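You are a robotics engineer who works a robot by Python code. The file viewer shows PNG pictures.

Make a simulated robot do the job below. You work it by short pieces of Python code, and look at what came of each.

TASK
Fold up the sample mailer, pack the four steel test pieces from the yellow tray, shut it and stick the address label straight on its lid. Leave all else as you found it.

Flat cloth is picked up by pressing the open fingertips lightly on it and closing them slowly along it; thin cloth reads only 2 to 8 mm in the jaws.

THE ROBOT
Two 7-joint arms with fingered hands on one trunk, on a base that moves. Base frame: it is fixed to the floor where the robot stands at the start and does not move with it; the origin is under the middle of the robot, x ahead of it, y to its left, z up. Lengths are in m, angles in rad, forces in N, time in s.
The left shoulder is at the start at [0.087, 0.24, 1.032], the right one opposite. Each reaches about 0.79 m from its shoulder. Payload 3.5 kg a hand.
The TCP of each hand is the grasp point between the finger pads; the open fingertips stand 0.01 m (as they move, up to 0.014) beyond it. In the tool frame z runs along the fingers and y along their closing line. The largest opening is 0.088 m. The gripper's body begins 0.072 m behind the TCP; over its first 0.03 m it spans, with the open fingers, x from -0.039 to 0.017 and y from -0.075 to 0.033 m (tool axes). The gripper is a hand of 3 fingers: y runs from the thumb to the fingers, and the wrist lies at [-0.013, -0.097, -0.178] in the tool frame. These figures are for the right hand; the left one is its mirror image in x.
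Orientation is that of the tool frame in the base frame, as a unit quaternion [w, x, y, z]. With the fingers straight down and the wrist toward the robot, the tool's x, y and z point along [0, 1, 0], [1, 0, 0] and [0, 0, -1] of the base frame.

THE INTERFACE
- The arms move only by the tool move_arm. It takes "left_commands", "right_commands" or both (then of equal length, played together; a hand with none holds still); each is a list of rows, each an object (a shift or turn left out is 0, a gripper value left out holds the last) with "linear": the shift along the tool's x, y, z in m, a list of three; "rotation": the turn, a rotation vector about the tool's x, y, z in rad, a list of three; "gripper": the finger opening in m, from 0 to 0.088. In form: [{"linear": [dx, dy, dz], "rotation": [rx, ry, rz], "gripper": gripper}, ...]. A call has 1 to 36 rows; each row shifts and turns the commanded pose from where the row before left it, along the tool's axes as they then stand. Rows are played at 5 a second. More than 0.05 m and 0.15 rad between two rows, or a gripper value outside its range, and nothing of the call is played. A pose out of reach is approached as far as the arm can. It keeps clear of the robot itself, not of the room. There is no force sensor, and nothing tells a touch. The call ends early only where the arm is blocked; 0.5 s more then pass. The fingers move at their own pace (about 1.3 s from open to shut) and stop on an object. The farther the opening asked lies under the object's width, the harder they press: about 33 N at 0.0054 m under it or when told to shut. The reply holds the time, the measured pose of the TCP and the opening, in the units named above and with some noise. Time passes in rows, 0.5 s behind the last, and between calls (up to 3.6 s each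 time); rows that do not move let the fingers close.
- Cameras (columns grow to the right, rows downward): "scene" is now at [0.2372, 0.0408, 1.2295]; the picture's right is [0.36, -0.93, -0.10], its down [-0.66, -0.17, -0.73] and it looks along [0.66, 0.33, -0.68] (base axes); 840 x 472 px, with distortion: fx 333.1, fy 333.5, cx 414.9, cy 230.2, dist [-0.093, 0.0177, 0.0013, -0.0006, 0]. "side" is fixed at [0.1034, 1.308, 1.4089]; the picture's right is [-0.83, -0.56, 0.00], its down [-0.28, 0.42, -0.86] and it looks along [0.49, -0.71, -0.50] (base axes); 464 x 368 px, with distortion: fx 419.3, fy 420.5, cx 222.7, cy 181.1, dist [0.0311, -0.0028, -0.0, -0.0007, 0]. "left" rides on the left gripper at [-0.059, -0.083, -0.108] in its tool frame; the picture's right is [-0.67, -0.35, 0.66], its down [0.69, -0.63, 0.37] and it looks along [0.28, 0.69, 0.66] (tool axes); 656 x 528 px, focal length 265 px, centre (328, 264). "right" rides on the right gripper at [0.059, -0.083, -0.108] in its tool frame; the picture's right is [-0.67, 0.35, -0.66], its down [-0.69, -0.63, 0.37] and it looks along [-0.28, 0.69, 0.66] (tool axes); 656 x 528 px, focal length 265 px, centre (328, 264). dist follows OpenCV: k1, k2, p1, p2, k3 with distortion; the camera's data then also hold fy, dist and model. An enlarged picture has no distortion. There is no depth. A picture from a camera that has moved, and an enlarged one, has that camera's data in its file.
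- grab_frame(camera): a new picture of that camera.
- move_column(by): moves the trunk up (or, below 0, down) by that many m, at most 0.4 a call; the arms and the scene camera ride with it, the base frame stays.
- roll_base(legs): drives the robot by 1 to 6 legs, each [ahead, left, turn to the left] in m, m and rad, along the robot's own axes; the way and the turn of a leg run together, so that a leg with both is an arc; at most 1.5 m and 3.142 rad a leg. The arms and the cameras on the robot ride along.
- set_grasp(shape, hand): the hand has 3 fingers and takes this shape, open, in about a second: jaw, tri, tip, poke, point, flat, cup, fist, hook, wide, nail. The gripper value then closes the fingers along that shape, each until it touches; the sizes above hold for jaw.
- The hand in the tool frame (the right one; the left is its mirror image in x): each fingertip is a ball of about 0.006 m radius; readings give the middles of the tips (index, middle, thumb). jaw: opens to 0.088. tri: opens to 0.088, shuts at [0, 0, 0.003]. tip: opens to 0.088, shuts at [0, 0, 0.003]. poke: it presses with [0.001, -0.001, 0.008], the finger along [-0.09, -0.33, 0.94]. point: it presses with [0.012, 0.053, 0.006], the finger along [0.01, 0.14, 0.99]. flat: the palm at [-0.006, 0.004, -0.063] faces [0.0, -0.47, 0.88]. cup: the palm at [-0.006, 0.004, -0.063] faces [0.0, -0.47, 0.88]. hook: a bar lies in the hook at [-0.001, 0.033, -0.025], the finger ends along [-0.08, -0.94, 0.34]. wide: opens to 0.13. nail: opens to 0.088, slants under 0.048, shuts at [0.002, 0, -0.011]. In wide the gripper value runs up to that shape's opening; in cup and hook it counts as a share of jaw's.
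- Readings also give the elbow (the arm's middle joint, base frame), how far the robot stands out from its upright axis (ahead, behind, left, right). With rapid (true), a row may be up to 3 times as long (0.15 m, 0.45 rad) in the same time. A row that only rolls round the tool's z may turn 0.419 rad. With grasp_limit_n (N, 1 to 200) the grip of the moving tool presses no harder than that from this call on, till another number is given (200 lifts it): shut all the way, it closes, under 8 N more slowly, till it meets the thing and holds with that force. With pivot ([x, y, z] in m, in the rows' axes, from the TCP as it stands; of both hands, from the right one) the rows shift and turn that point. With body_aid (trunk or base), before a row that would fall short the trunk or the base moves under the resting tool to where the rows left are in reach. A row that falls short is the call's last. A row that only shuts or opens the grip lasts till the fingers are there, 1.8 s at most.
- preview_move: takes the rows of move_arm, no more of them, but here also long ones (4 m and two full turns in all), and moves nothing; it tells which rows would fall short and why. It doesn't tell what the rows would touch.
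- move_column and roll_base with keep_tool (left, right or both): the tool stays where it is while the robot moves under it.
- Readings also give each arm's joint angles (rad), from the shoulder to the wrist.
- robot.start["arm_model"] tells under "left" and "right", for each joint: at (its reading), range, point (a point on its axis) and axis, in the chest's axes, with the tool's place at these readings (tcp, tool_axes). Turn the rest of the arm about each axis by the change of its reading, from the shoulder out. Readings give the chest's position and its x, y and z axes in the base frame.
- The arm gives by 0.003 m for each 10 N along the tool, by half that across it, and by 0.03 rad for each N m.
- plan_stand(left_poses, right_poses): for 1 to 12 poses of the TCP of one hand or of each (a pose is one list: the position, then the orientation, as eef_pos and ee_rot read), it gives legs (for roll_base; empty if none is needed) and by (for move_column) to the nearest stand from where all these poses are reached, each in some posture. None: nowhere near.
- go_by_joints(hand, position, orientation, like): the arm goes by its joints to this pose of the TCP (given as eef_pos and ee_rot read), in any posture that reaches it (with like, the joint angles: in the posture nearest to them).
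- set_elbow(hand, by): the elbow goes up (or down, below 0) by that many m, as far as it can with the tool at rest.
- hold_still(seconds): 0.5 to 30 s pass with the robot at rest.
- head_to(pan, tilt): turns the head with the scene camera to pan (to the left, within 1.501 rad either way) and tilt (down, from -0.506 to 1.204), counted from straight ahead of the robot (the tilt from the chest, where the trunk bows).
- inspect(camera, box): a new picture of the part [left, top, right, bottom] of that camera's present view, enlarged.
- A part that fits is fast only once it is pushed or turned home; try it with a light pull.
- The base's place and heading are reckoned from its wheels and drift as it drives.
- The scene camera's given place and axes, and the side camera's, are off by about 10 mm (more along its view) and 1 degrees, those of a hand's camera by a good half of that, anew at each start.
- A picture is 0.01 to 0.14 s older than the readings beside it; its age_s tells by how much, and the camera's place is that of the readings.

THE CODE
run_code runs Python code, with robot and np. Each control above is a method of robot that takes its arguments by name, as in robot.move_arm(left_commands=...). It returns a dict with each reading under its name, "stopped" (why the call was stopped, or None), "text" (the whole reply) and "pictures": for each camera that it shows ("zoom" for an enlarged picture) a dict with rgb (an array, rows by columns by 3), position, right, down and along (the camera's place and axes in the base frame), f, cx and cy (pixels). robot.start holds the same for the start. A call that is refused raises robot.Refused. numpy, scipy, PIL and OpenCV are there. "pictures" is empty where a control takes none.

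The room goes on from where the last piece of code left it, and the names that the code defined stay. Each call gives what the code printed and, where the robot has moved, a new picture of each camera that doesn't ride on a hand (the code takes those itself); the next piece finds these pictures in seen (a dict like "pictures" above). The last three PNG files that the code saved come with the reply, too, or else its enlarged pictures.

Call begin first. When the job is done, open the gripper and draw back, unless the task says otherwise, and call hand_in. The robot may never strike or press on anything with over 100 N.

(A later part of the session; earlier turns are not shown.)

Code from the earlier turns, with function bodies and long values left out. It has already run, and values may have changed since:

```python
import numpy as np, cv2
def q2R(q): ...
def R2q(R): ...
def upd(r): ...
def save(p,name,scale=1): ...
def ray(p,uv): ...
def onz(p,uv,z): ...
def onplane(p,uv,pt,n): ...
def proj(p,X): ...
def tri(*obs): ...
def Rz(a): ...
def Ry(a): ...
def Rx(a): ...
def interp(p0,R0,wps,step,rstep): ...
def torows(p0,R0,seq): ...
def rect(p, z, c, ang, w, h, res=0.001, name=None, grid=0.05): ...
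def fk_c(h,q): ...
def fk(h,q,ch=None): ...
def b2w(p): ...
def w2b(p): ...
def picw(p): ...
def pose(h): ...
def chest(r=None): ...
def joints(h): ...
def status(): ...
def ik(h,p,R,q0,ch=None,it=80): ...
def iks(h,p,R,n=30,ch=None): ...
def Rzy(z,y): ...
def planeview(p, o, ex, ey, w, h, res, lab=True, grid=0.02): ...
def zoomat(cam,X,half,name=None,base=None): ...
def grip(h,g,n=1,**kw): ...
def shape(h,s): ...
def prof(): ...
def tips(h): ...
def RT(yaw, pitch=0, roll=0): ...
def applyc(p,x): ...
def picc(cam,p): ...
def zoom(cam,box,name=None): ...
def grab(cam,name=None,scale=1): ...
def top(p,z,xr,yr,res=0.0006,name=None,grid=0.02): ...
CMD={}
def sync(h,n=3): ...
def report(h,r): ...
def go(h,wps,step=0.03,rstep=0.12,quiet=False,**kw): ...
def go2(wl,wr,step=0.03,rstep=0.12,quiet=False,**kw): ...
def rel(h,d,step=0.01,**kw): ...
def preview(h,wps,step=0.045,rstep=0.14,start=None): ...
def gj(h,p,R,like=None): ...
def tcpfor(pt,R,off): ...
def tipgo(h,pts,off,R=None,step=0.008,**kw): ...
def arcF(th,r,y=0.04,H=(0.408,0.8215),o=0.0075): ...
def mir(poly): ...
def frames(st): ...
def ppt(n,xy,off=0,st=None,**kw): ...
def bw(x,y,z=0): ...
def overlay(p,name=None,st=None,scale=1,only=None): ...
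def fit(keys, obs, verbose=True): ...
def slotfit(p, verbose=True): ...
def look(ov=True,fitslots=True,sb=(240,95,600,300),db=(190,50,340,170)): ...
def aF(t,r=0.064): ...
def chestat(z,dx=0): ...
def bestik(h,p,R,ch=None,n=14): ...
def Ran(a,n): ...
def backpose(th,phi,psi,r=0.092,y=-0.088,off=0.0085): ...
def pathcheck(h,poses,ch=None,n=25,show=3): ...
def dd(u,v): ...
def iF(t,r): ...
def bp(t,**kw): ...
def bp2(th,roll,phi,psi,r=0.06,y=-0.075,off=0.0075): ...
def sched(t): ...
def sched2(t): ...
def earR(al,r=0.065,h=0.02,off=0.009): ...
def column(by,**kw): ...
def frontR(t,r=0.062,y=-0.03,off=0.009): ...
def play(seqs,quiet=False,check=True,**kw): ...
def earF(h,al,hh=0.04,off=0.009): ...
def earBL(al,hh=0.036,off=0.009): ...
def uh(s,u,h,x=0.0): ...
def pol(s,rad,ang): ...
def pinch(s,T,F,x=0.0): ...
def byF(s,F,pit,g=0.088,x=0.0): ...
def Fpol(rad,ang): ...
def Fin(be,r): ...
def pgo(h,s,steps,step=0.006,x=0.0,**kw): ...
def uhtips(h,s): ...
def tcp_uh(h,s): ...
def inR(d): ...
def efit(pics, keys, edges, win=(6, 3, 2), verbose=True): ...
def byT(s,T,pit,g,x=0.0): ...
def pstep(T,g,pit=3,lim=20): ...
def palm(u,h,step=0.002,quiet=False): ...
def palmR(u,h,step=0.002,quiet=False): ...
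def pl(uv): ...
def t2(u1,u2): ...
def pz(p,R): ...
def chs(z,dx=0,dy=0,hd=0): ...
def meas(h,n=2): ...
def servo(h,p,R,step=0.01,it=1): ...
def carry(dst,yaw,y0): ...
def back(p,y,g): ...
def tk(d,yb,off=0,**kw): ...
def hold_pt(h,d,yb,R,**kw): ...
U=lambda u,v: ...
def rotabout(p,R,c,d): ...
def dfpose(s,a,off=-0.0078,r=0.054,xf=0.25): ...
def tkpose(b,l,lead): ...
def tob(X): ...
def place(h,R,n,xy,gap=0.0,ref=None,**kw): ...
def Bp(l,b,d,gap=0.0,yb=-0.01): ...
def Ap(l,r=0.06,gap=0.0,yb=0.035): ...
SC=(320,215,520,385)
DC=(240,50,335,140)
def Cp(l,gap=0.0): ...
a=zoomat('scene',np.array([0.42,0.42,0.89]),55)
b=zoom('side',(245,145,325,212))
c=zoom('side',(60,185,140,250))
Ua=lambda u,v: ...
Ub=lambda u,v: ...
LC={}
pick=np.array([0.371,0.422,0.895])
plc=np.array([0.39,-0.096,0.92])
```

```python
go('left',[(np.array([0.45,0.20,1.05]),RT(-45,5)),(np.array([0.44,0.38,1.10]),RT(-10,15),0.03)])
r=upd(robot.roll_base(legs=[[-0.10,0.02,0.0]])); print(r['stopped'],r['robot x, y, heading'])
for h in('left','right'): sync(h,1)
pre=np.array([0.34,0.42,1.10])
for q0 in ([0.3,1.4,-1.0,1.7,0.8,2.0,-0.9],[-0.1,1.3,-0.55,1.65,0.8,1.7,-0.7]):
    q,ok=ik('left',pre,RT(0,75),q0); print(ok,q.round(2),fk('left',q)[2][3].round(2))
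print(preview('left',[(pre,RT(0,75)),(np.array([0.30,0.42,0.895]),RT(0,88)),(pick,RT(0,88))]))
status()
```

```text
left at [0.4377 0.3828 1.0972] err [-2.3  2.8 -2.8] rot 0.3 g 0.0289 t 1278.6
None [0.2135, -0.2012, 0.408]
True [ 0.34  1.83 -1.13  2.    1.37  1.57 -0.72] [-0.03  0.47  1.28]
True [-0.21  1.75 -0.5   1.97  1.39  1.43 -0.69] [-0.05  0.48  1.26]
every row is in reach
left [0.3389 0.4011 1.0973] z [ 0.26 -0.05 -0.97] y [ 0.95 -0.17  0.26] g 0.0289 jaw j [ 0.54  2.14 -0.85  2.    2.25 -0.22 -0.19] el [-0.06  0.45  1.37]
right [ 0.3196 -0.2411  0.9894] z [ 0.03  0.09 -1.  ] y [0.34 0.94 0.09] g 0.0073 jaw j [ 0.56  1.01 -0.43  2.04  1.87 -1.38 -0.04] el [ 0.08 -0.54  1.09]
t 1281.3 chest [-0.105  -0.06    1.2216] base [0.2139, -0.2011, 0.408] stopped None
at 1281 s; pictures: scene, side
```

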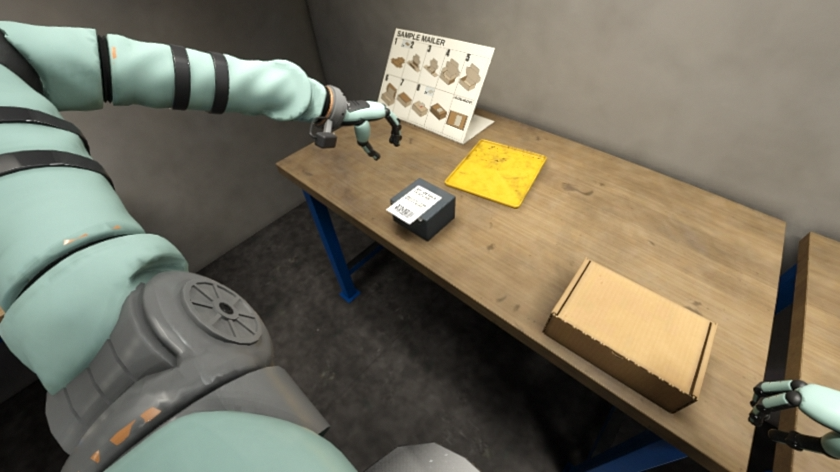

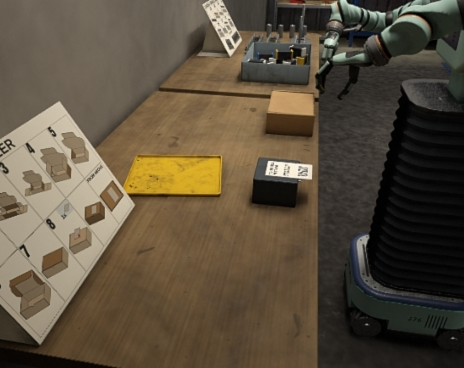

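```python
go('left',[(pre,RT(0,75)),(np.array([0.31,0.42,1.0]),RT(0,85))])
column(-0.09,keep_tool='both')
go('left',[(np.array([0.315,0.422,0.90]),RT(0,88))],step=0.02)
status()
print(preview('left',[(pick,RT(0,88)),(pick+np.array([0,0,0.07]),RT(0,85)),(plc+np.array([0,0,0.05]),RT(0,82)),(plc,RT(0,78)),(plc+np.array([-0.05,0,0]),RT(0,78))]))
upd(robot.head_to(pan=0.75,tilt=0.55))
a=zoomat('scene',np.array([0.39,0.42,0.89]),70); save(a,'a.png',1.25)
b=zoom('side',(265,135,365,215)); save(b,'b.png',2)
grab('left','c.png',1.3)
```

```text
left at [0.3104 0.4189 0.9984] err [ 0.4 -1.1 -1.6] rot 0.5 g 0.0289 t 1284.5
left at [0.3155 0.4209 0.9   ] err [ 0.5 -1.1 -0. ] rot 0.3 g 0.0289 t 1288.1
left [0.3155 0.4209 0.9   ] z [ 1.    0.   -0.04] y [0.04 0.   1.  ] g 0.0289 jaw j [ 0.74  1.48 -1.84  1.68  0.73  2.53 -1.24] el [0.06 0.47 1.09]
right [ 0.3186 -0.2413  0.9893] z [ 0.03  0.09 -1.  ] y [0.34 0.94 0.09] g 0.0073 jaw j [ 0.76  1.21 -0.31  2.19  2.1  -1.45  0.17] el [ 0.12 -0.56  1.06]
t 1288.1 chest [-0.0758 -0.0595  1.1289] base [0.2139, -0.2011, 0.408] stopped None
every row is in reach
at 1289 s; pictures: scene, side, a.png, b.png, c.png
```

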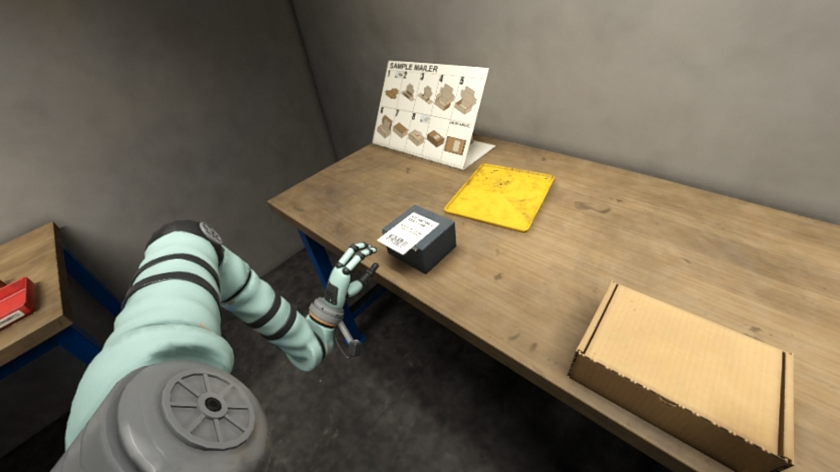

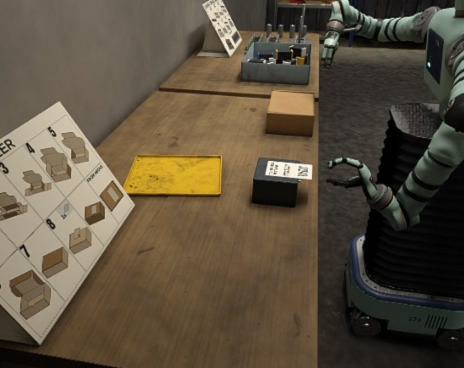

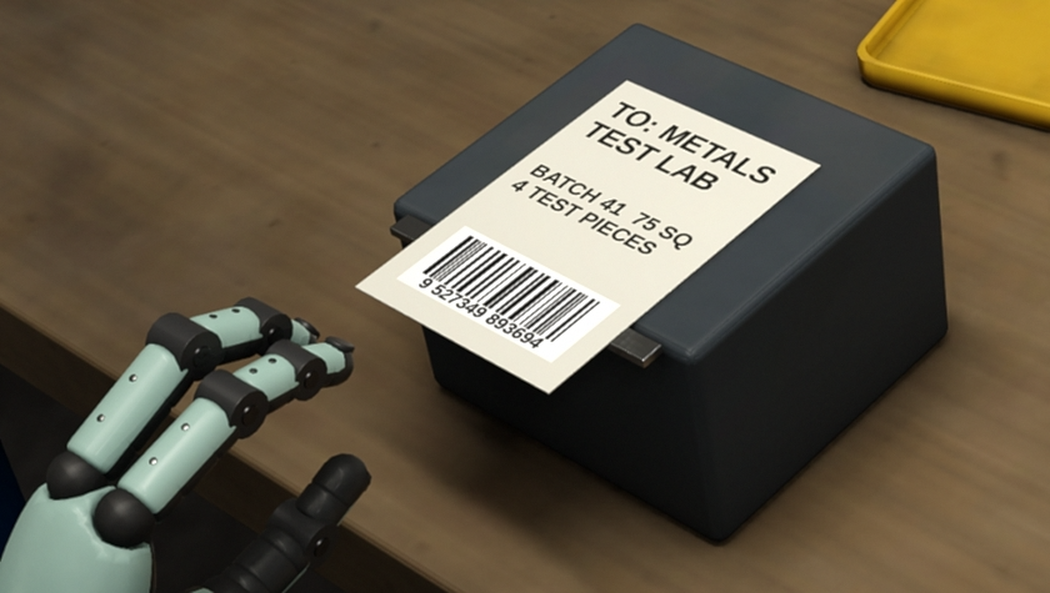

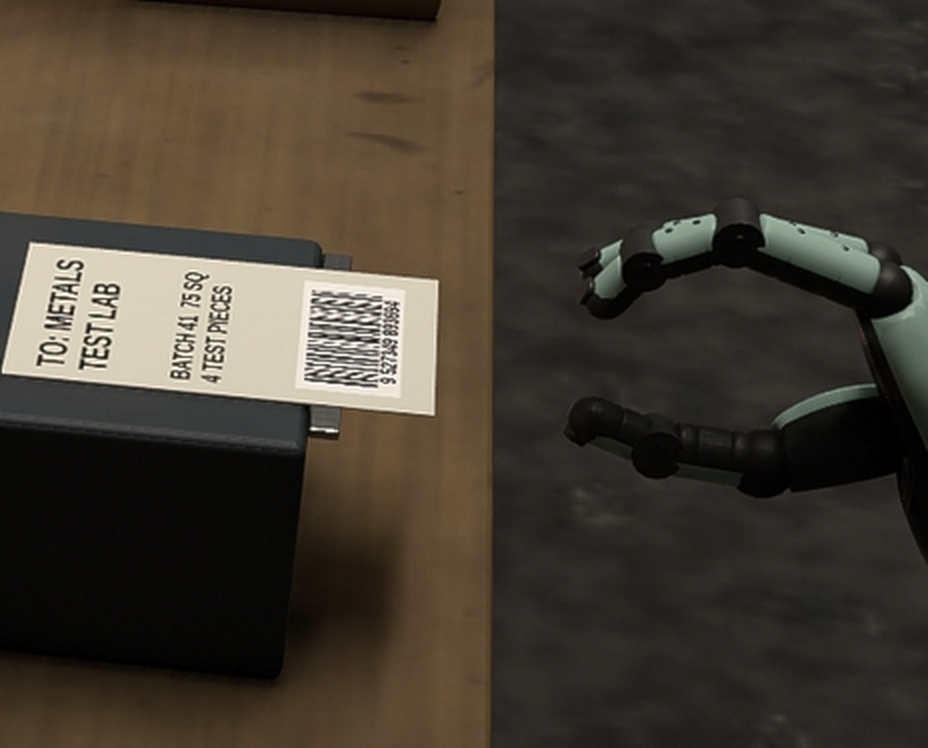

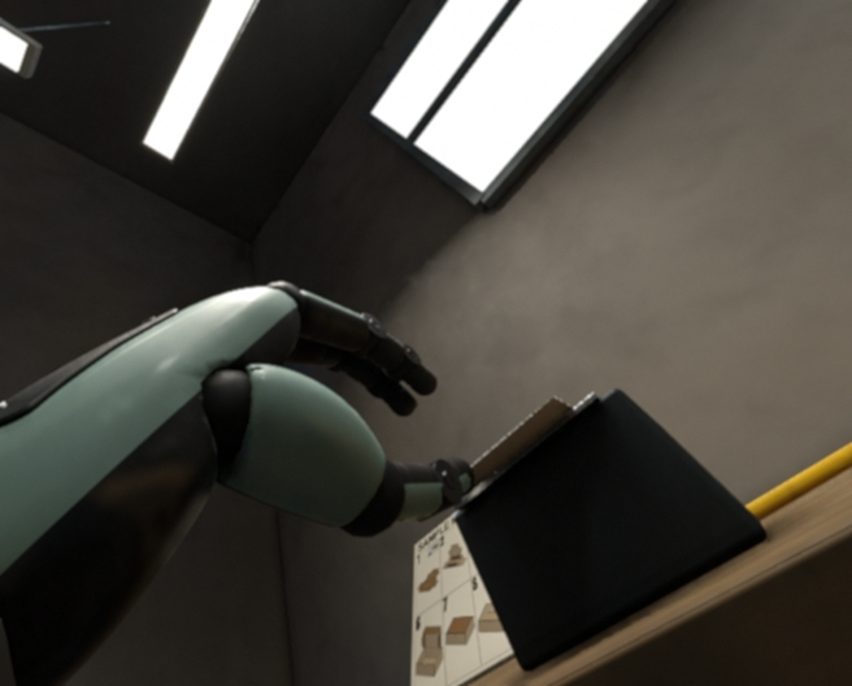

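```python
LC2={k:onz(a,Ua(*u),0.8954) for k,u in {'FL':(627,81),'FR':(821,164),'NL':(355,287),'NR':(551,393)}.items()}
for k in LC2: print(k,LC2[k].round(4),(LC2[k]-LC[k]).round(4))
nm=(LC2['NL']+LC2['NR'])/2; fm=(LC2['FL']+LC2['FR'])/2; lyaw=np.degrees(np.arctan2(*(fm-nm)[[1,0]])); print(nm,lyaw)
Rk=RT(lyaw,88)
pk=nm+Rz(lyaw)@np.array([0.010-0.003,-0.001,0.0])
servo('left',pk+np.array([-0.025,0,0]),Rk,step=0.01)
rel('left',[0.025,0,0],step=0.006)
print(tips('left').round(4))
b=zoom('side',(275,145,345,200)); save(b,'b.png',2)
c=zoomat('left',pose('left')[0],80,'c.png')
a=zoomat('scene',np.array([0.39,0.42,0.89]),55); save(a,'a.png',1.25)
```

```text
FL [0.476  0.4591 0.8954] [ 0.     -0.0008 -0.0001]
FR [0.4761 0.3835 0.8954] [ 0.0006 -0.0004 -0.0004]
NL [0.3616 0.46   0.8954] [-0.0005 -0.0004 -0.    ]
NR [0.3616 0.3834 0.8954] [-0.0001 -0.0008 -0.    ]
[0.3616 0.4217 0.8954] -0.21010885077975808
left at [0.3425 0.4191 0.8951] want [0.3436 0.4207 0.8954]
left at [0.3686 0.4209 0.8962] err [ 0.2 -0.9 -1.1] rot 0.4 g 0.0289 t 1294.0
[[0.3719 0.4157 0.9173]
 [0.3723 0.43   0.917 ]
 [0.3706 0.4209 0.8746]]
at 1294 s; pictures: scene, side, b.png, c.png, a.png
```

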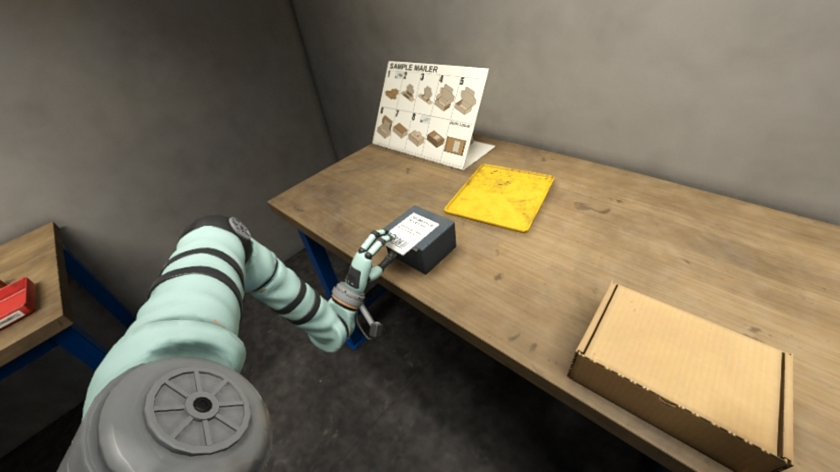

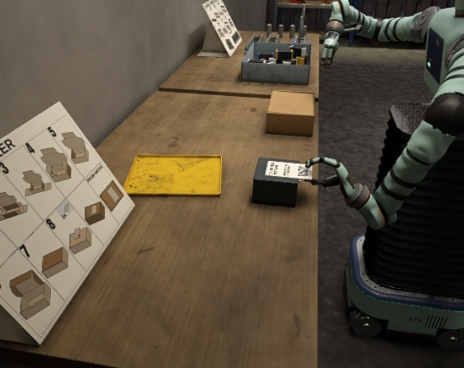

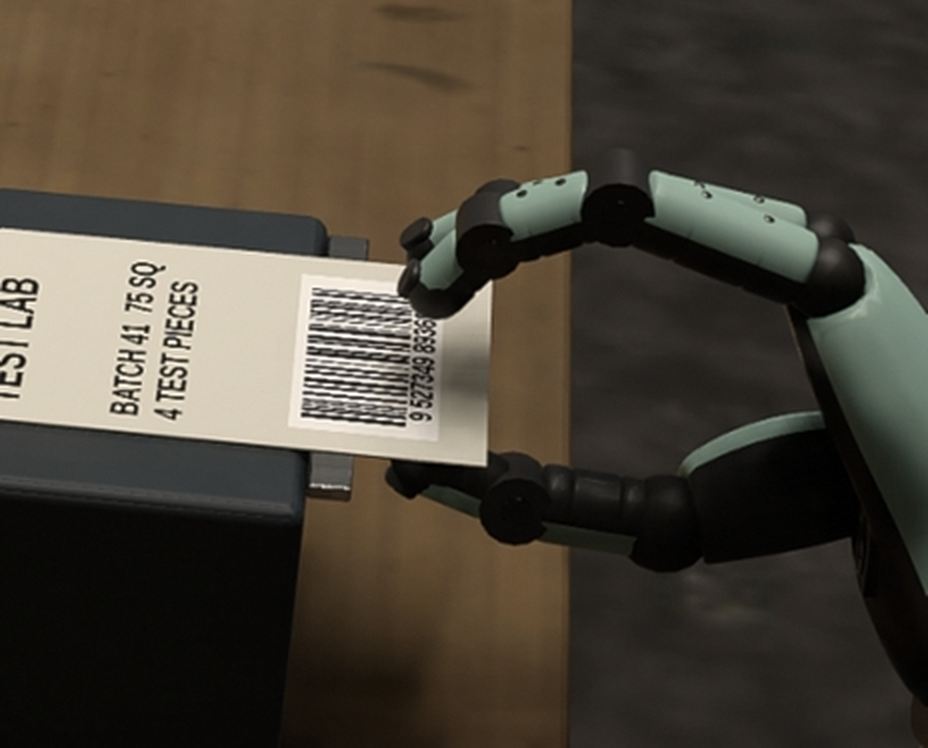

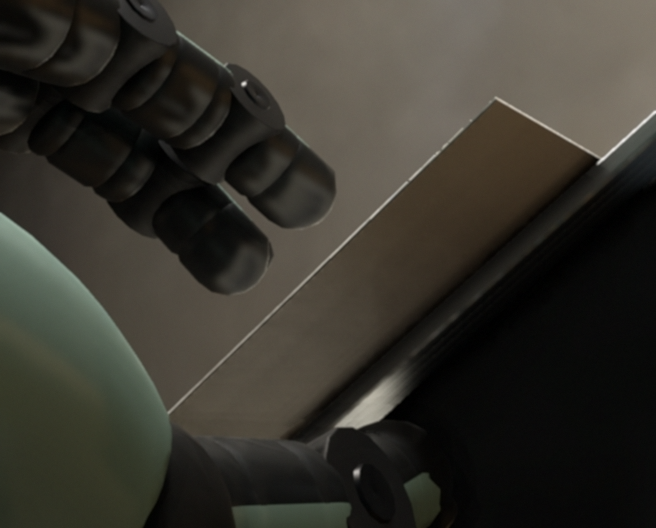

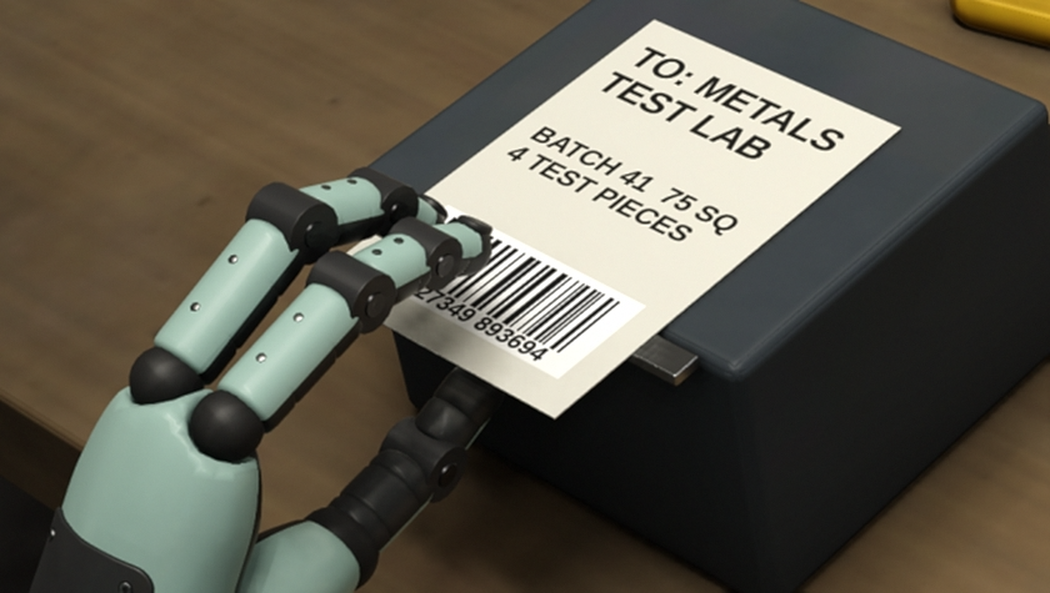

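```python
status()
pl=grab('left','l.png',1.5)
ps=zoomat('scene',np.array([0.41,0.42,0.895]),60,'s.png')
pd=zoomat('side',np.array([0.41,0.42,0.895]),50,'d.png')
print(tips('left'))
```

```text
left [0.3686 0.4209 0.8962] z [ 1.    0.   -0.04] y [0.04 0.   1.  ] g 0.0289 jaw j [ 0.91  1.39 -1.95  1.55  0.93  2.42 -1.1 ] el [0.09 0.45 1.08]
right [ 0.3192 -0.2405  0.9889] z [ 0.03  0.09 -1.  ] y [0.34 0.94 0.09] g 0.0073 jaw j [ 0.76  1.21 -0.31  2.19  2.1  -1.45  0.17] el [ 0.12 -0.56  1.06]
t 1294.0 chest [-0.0751 -0.0602  1.1299] base [0.2139, -0.2011, 0.408] stopped None
[[0.3719 0.4157 0.9173]
 [0.3723 0.43   0.917 ]
 [0.3706 0.4209 0.8746]]
at 1294 s; pictures: l.png, s.png, d.png
```

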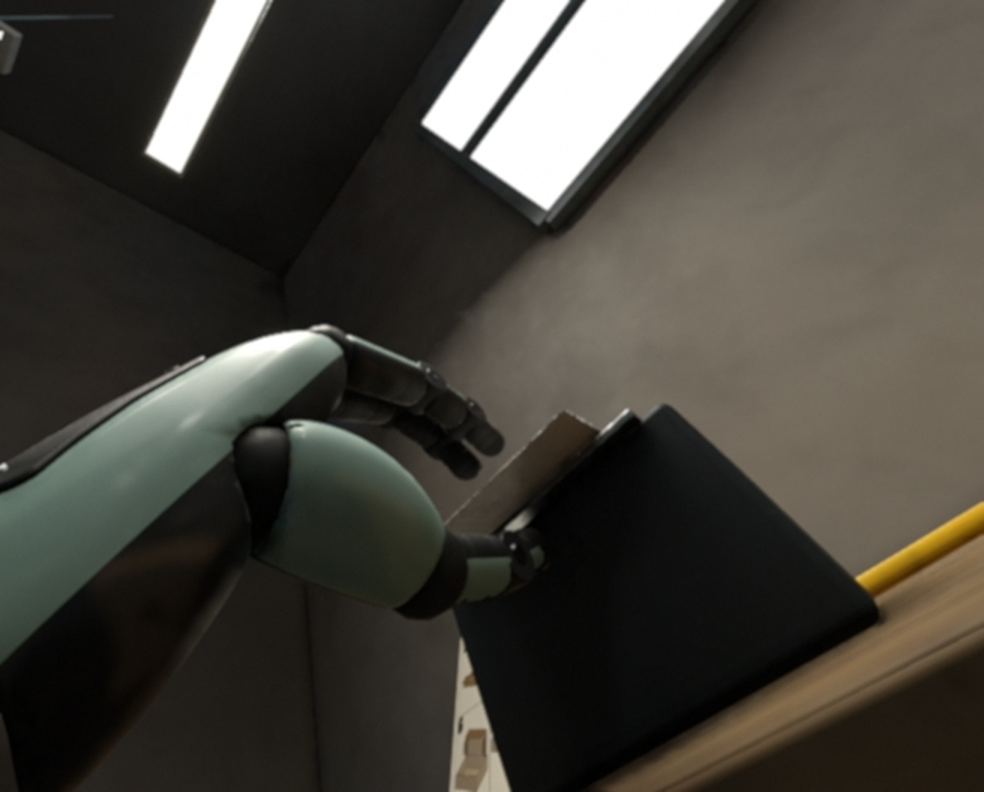

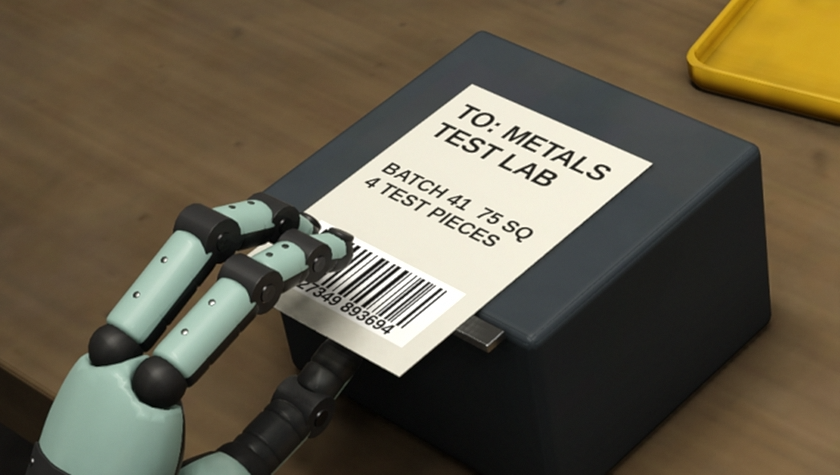

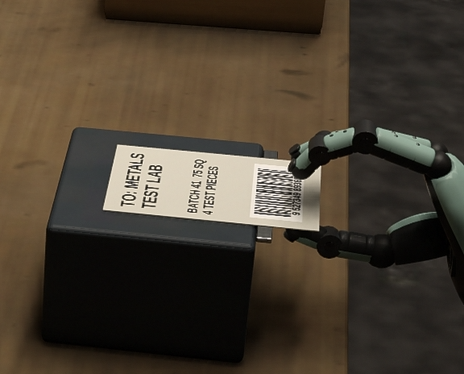

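```python
grip('left',0.014,3,grasp_limit_n=10)
status()
grip('left',0.0,6,grasp_limit_n=10)
status()
pl=grab('left','l.png',1.5)
ps=zoomat('scene',np.array([0.41,0.42,0.895]),60,'s.png')
pd=zoomat('side',np.array([0.41,0.42,0.895]),50,'d.png')
print(tips('left'))
```

```text
left [0.3692 0.4202 0.8945] z [ 1.    0.   -0.04] y [0.04 0.   1.  ] g 0.0143 jaw j [ 0.91  1.38 -1.95  1.55  0.93  2.42 -1.1 ] el [0.09 0.45 1.08]
right [ 0.3191 -0.2405  0.9889] z [ 0.03  0.09 -1.  ] y [0.34 0.94 0.09] g 0.0073 jaw j [ 0.76  1.21 -0.31  2.19  2.1  -1.45  0.17] el [ 0.12 -0.56  1.06]
t 1295.6 chest [-0.0752 -0.0601  1.1299] base [0.2139, -0.2011, 0.408] stopped None
left [0.3682 0.4209 0.8971] z [ 1.    0.   -0.04] y [0.04 0.   1.  ] g 0.0001 jaw j [ 0.91  1.39 -1.95  1.55  0.93  2.42 -1.1 ] el [0.09 0.46 1.08]
right [ 0.3189 -0.2406  0.9889] z [ 0.03  0.09 -1.  ] y [0.34 0.94 0.09] g 0.0073 jaw j [ 0.76  1.21 -0.31  2.18  2.1  -1.45  0.17] el [ 0.12 -0.56  1.06]
t 1297.6 chest [-0.0757 -0.0603  1.1299] base [0.2138, -0.2011, 0.408] stopped None
[[0.3732 0.4147 0.8998]
 [0.3725 0.4301 0.8999]
 [0.3701 0.4209 0.8919]]
at 1298 s; pictures: scene, side, l.png, s.png, d.png
```

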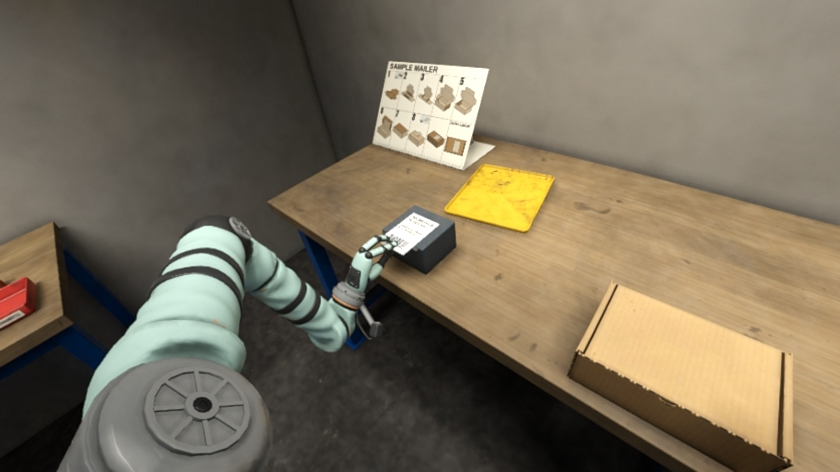

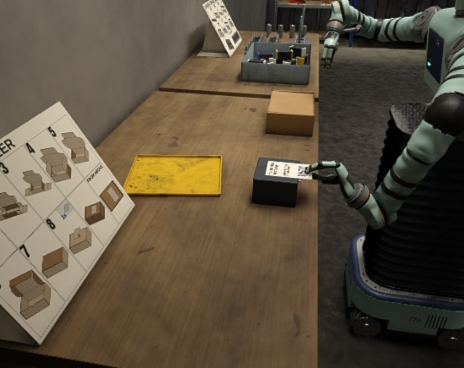

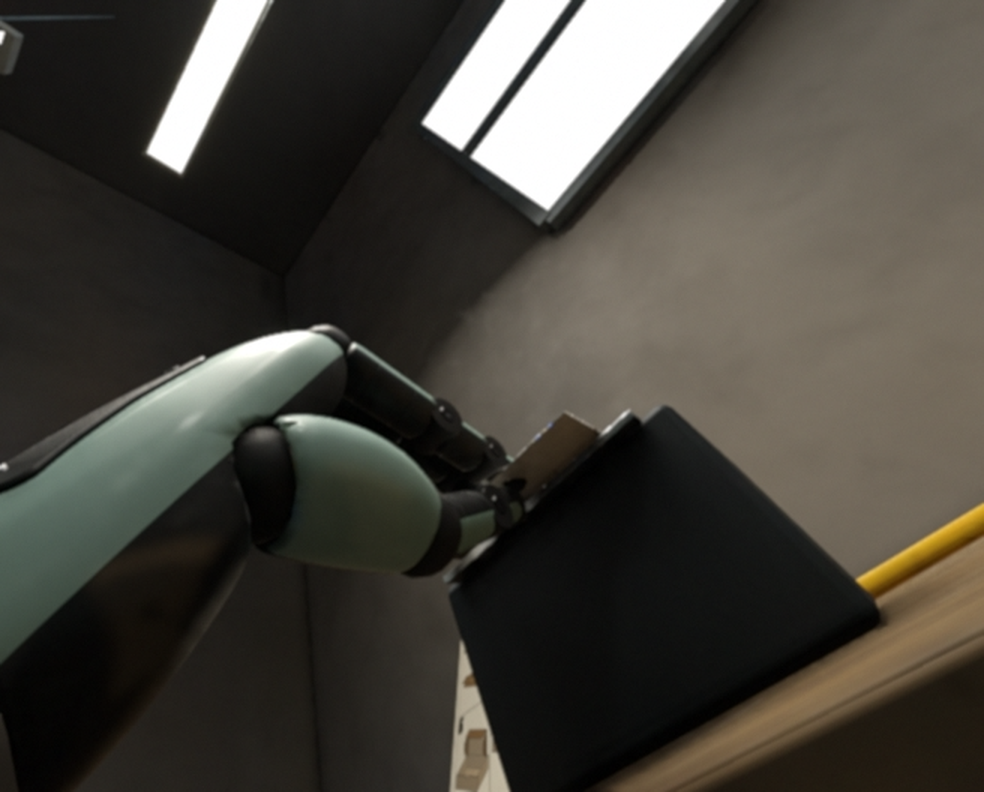

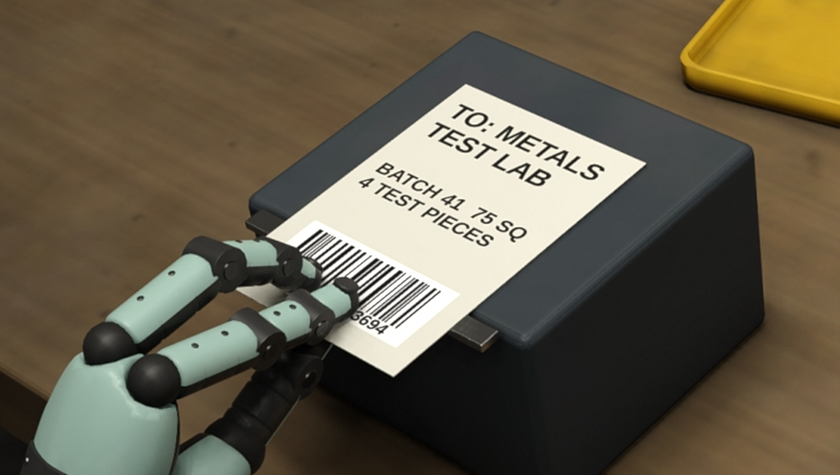

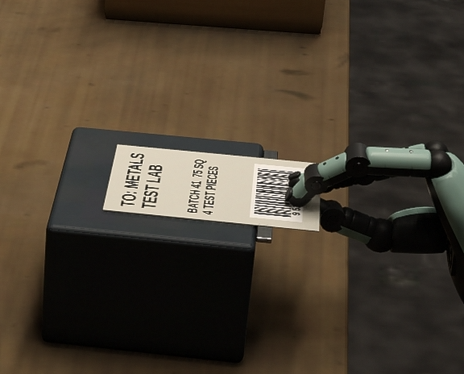

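```python
p0,R0=CMD['left'][0].copy(),CMD['left'][1].copy()
print(p0)
go('left',[(p0+[-0.002,0,0.010],R0)],step=0.002)
status()
pl=grab('left','l.png',1.5)
ps=zoomat('scene',np.array([0.41,0.42,0.895]),60,'s.png')
pd=zoomat('side',np.array([0.41,0.42,0.895]),50,'d.png')
print(tips('left'))
```

```text
[0.3684 0.4218 0.8973]
left at [0.3667 0.4198 0.9066] err [ 0.2 -2.1 -0.7] rot 0.4 g 0.0001 t 1299.3
left [0.3667 0.4198 0.9066] z [ 1.    0.   -0.04] y [0.04 0.   1.  ] g 0.0001 jaw j [ 0.92  1.42 -1.95  1.6   0.93  2.4  -1.1 ] el [0.09 0.45 1.09]
right [ 0.3192 -0.2405  0.9889] z [ 0.03  0.09 -1.  ] y [0.34 0.94 0.09] g 0.0073 jaw j [ 0.76  1.21 -0.31  2.18  2.1  -1.45  0.17] el [ 0.12 -0.56  1.06]
t 1299.3 chest [-0.0752 -0.0601  1.1299] base [0.2139, -0.2011, 0.408] stopped None
[[0.37   0.4144 0.9075]
 [0.371  0.429  0.9094]
 [0.3682 0.4191 0.9005]]
at 1299 s; pictures: scene, side, l.png, s.png, d.png
```

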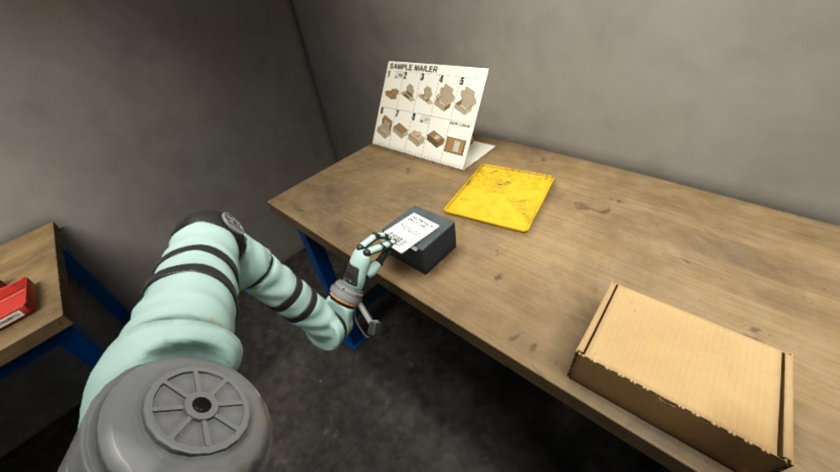

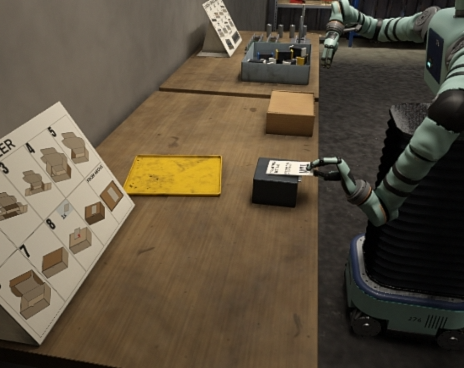

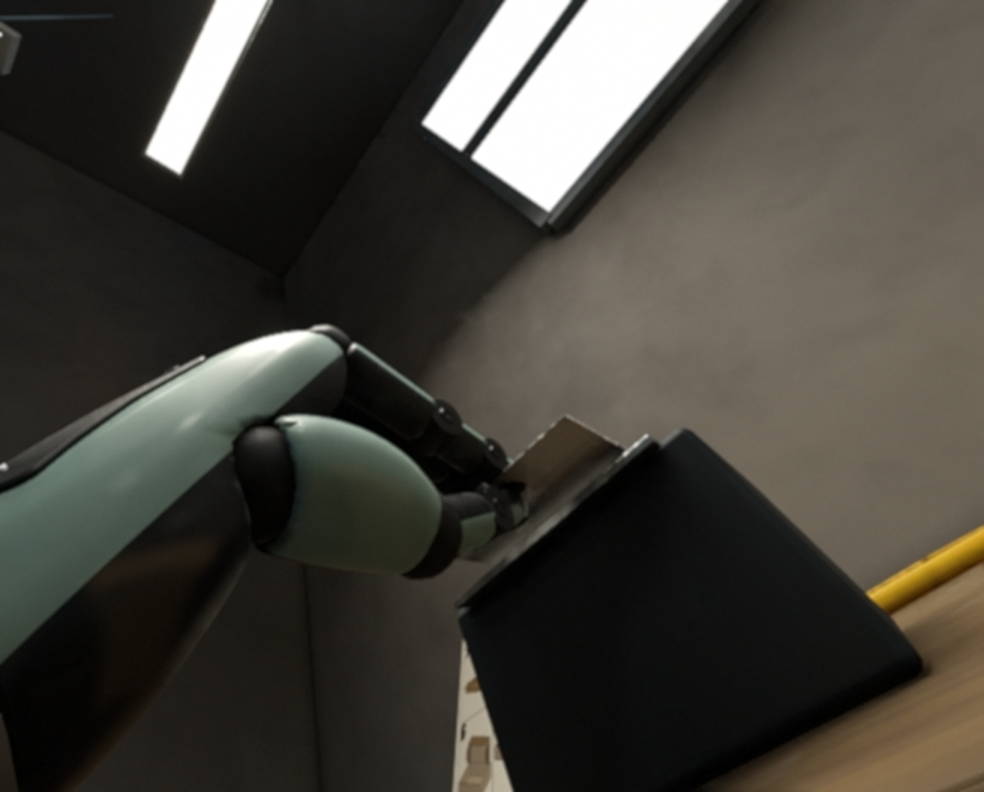

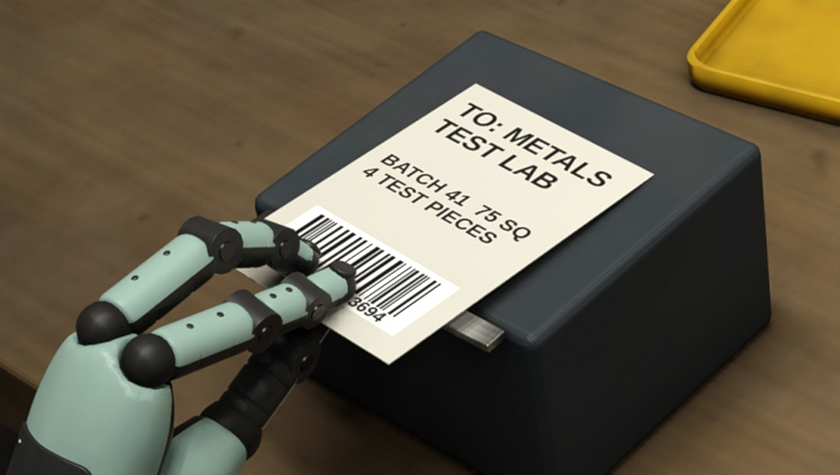

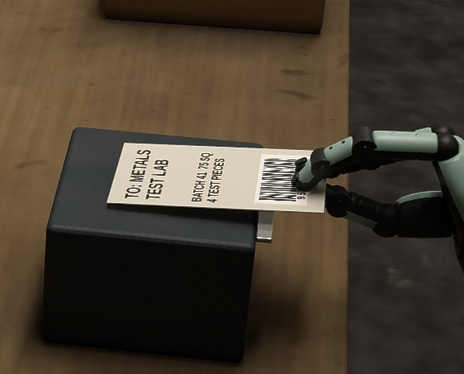

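```python
p0,R0=CMD['left'][0].copy(),CMD['left'][1].copy()
go('left',[(p0+[0,0,0.02],R0)],step=0.004)
pd0=zoomat('side',np.array([0.41,0.42,0.91]),50,'d0.png')
go('left',[(p0+[0,0,0.055],R0)],step=0.007)
status()
ps=zoomat('scene',np.array([0.41,0.42,0.95]),60,'s.png')
pd=zoomat('side',np.array([0.41,0.42,0.93]),50,'d.png')
print(tips('left'))
```

```text
left at [0.3661 0.4208 0.9261] err [-0.3 -1.1 -1.2] rot 0.4 g 0.0001 t 1300.7
left at [0.3661 0.4194 0.9621] err [-0.4 -2.4 -0.2] rot 0.6 g 0.0001 t 1302.0
left [0.3661 0.4194 0.9621] z [ 1.    0.01 -0.04] y [0.04 0.   1.  ] g 0.0001 jaw j [ 1.02  1.59 -1.96  1.78  1.    2.26 -1.03] el [0.07 0.46 1.14]
right [ 0.3191 -0.2406  0.989 ] z [ 0.03  0.09 -1.  ] y [0.34 0.94 0.09] g 0.0073 jaw j [ 0.76  1.21 -0.31  2.18  2.1  -1.45  0.17] el [ 0.12 -0.56  1.06]
t 1302.0 chest [-0.0753 -0.0603  1.1299] base [0.2139, -0.2011, 0.408] stopped None
[[0.3689 0.4142 0.9629]
 [0.369  0.4283 0.9639]
 [0.3691 0.419  0.9548]]
at 1302 s; pictures: scene, side, d0.png, s.png, d.png
```

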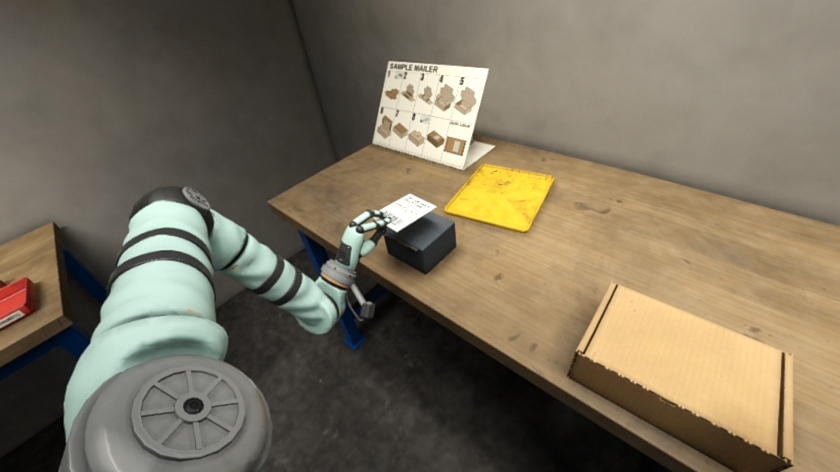

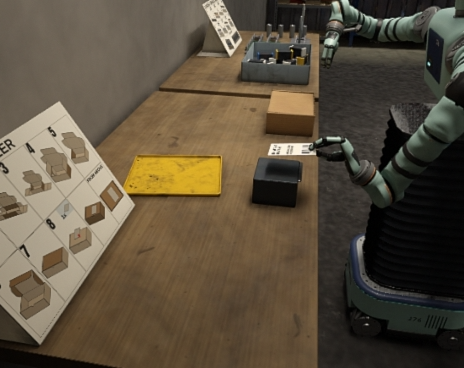

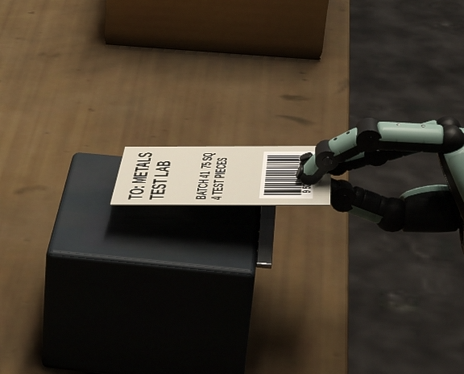

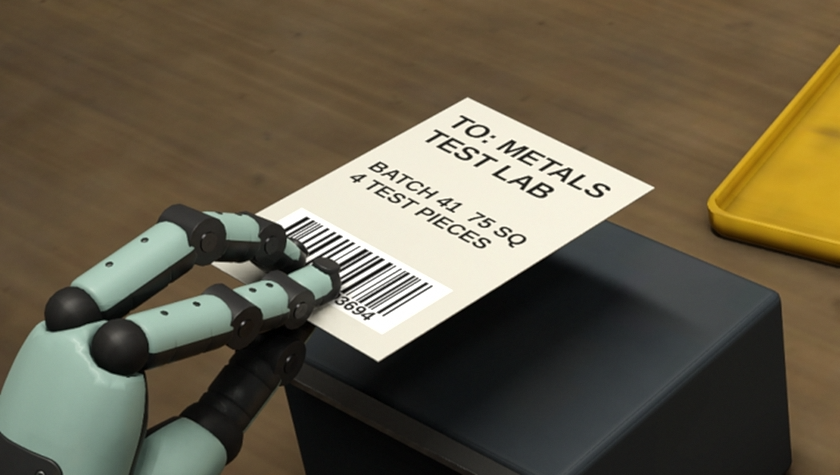

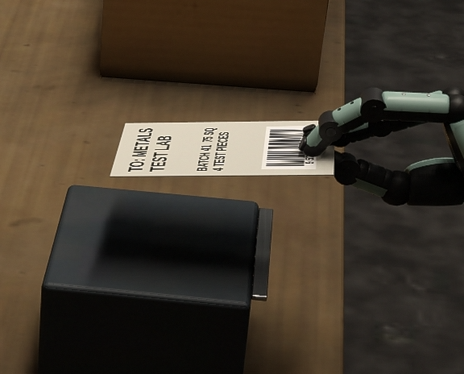

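```python
from scipy.optimize import least_squares
from scipy.spatial.transform import Rotation as Rot
LL,LW=0.1144,0.0761
LM={'FL':[LL/2,LW/2,0],'FR':[LL/2,-LW/2,0],'NL':[-LL/2,LW/2,0],'NR':[-LL/2,-LW/2,0]}
def lfit(obs,c0):
    def res(x):
        R=Rot.from_euler('ZYX',x[3:]).as_matrix()
        return np.concatenate([proj(p,x[:3]+R@np.array(LM[k]))[0]-np.array(uv) for p,k,uv in obs])
    s=least_squares(res,np.r_[c0,0,0,0],x_scale=[1e-3]*3+[1e-2]*3)
    R=Rot.from_euler('ZYX',s.x[3:]).as_matrix()
    print('label c',s.x[:3].round(4),'yaw,pitch(down+),roll',np.degrees(s.x[3:]).round(1),'res',s.fun.round(1))
    return s.x[:3],R
c,RL=lfit([(ps,'FL',(468,97)),(ps,'FR',(655,187)),(ps,'NR',(378,361)),(ps,'NL',(213,264)),(pd,'FL',(110,176)),(pd,'FR',(124,123)),(pd,'NL',(335,175))],[0.417,0.42,0.96])
for k in LM: print(k,(c+RL@np.array(LM[k])).round(4))
ph,Rh=pose('left')[:2]
print('in tool',(Rh.T@(c-ph)).round(4),(Rh.T@RL).round(3))
b=grab('scene')
pc=zoom('scene',[415,110,485,170],'card.png')
pc2=zoom('side',[50,170,140,250],'card2.png')
```

```text
label c [0.4162 0.4194 0.9525] yaw,pitch(down+),roll [-0.4  5.4  2.3] res [  3.1   3.6   4.8  -2.8   7.9   3.3 -17.1  -3.4  -1.5   0.8  -1.   -2.1  -1.9   2.7]
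FL [0.4735 0.4571 0.9487]
FR [0.4727 0.381  0.9456]
NL [0.3596 0.4578 0.9594]
NR [0.3588 0.3818 0.9564]
in tool [-0.0002 -0.0075  0.0505] [[-0.012  0.999 -0.043]
 [-0.053  0.042  0.998]
 [ 0.999  0.014  0.052]]
at 1302 s; pictures: card.png, card2.png
```

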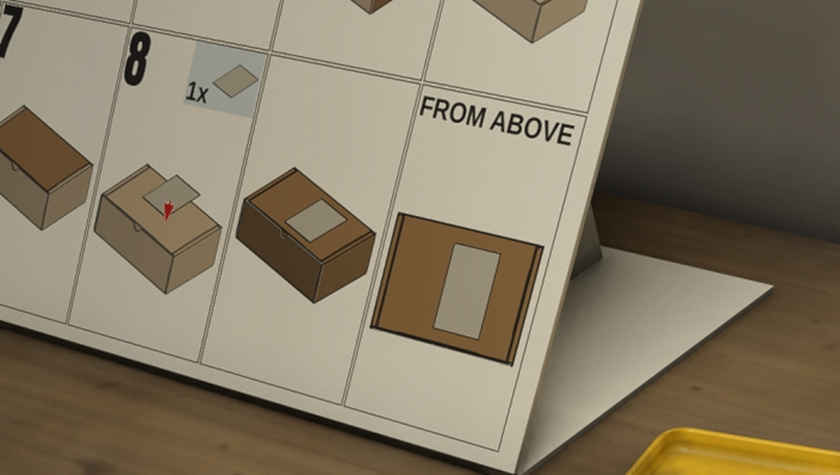

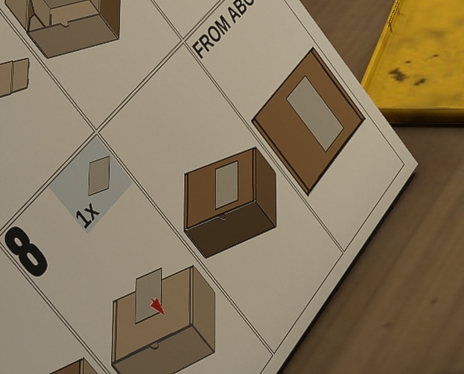

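```python
c,RL=lfit([(ps,'FL',(468,97)),(ps,'FR',(655,187)),(ps,'NR',(378,361)),(pd,'FL',(110,176)),(pd,'FR',(124,123)),(pd,'NL',(335,175))],[0.417,0.42,0.96])
for k in LM: print(k,(c+RL@np.array(LM[k])).round(4))
print('in tool',(Rh.T@(c-ph)).round(4),(Rh.T@RL).round(3))
import cv2
from PIL import Image
Hm=cv2.getPerspectiveTransform(np.float32([(399,212),(544,246),(512,366),(370,327)]),np.float32([(50,50),(50+4*232,50),(50+4*232,50+4*160),(50,50+4*160)]))
im=cv2.warpPerspective(np.asarray(pc['rgb']).astype(np.uint8),Hm,(1028,740),flags=cv2.INTER_CUBIC)
Image.fromarray(im).save('cardtop.png')
print(cv2.perspectiveTransform(np.float32([[(455,243),(501,254),(478,340),(433,328)]]),Hm)/4-12.5)
```

```text
label c [0.4155 0.4208 0.9535] yaw,pitch(down+),roll [-0.7  6.2  3.6] res [-0.5  0.4 -0.2 -0.2  0.1  0.3 -0.7 -0.2  0.8 -0.1 -0.8 -0.4]
FL [0.4731 0.458  0.9498]
FR [0.4716 0.3821 0.945 ]
NL [0.3594 0.4595 0.9621]
NR [0.3579 0.3836 0.9573]
in tool [ 0.0011 -0.0065  0.0497] [[-0.018  0.998 -0.067]
 [-0.066  0.066  0.996]
 [ 0.998  0.022  0.065]]
[[[ 99.1787  22.8066]
  [172.4339  22.7438]
  [171.8405 138.8401]
  [ 99.0967 138.9952]]]
at 1302 s; pictures: cardtop.png
```

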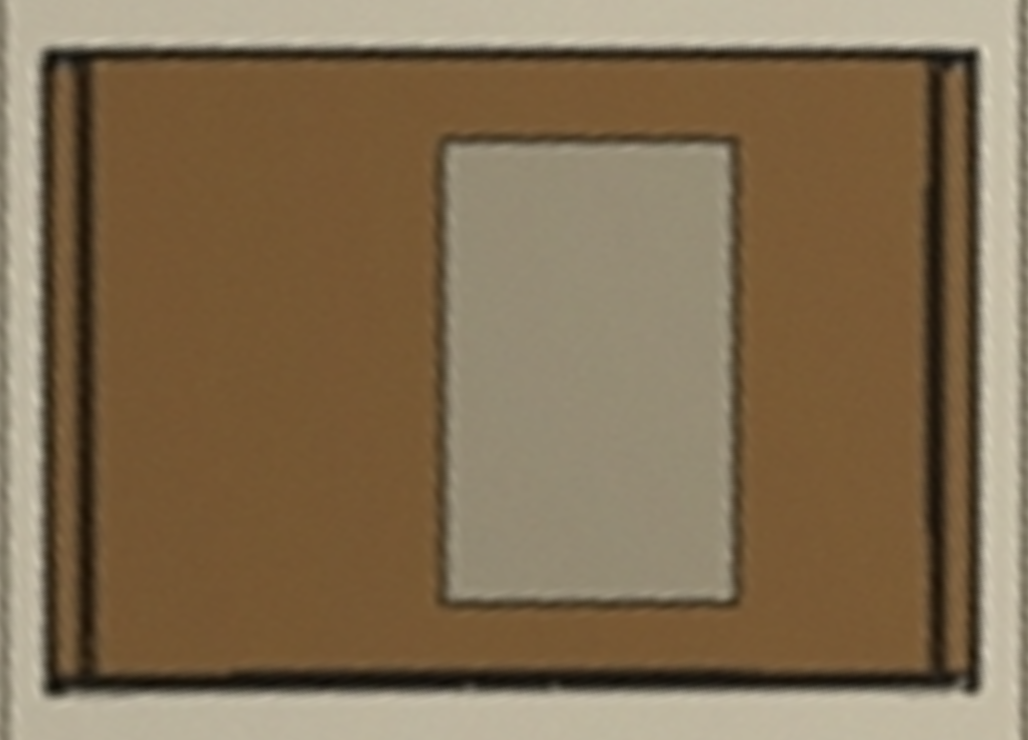

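```python
RinL=Rh.T@RL; cinL=Rh.T@(c-ph)
def Rlab(yaw,pitch,roll=0): return Rot.from_euler('ZYX',np.radians([yaw,pitch,roll])).as_matrix()
Rt=Rlab(0.7,9,0)@RinL.T
print(Rt.round(3))
wps=[(np.array([0.37,0.25,0.975]),Rt),(np.array([0.375,0.10,0.975]),Rt)]
print(preview('left',wps))
go('left',wps,step=0.015,rstep=0.02)
upd(robot.head_to(pan=0.0,tilt=0.85))
status()
p=grab('scene','s.png',1.5)
pd=zoomat('side',np.array([0.41,0.1,0.93]),50,'d.png')
```

```text
[[-0.04   0.089  0.995]
 [ 0.997  0.067  0.034]
 [-0.063  0.994 -0.092]]
every row is in reach
left at [0.3744 0.0987 0.9734] err [-0.6 -1.3 -1.6] rot 0.2 g 0.0001 t 1307.6
left [0.3743 0.0989 0.9733] z [ 0.99  0.03 -0.1 ] y [0.09 0.07 0.99] g 0.0001 jaw j [ 0.98  0.93 -1.58  2.18  1.02  2.32 -2.14] el [0.18 0.37 1.  ]
right [ 0.3193 -0.2419  0.9892] z [ 0.03  0.09 -1.  ] y [0.34 0.94 0.09] g 0.0073 jaw j [ 0.76  1.21 -0.31  2.19  2.1  -1.45  0.17] el [ 0.12 -0.56  1.06]
t 1309.1 chest [-0.0754 -0.0617  1.1289] base [0.2139, -0.2011, 0.408] stopped None
at 1309 s; pictures: scene, side, s.png, d.png
```

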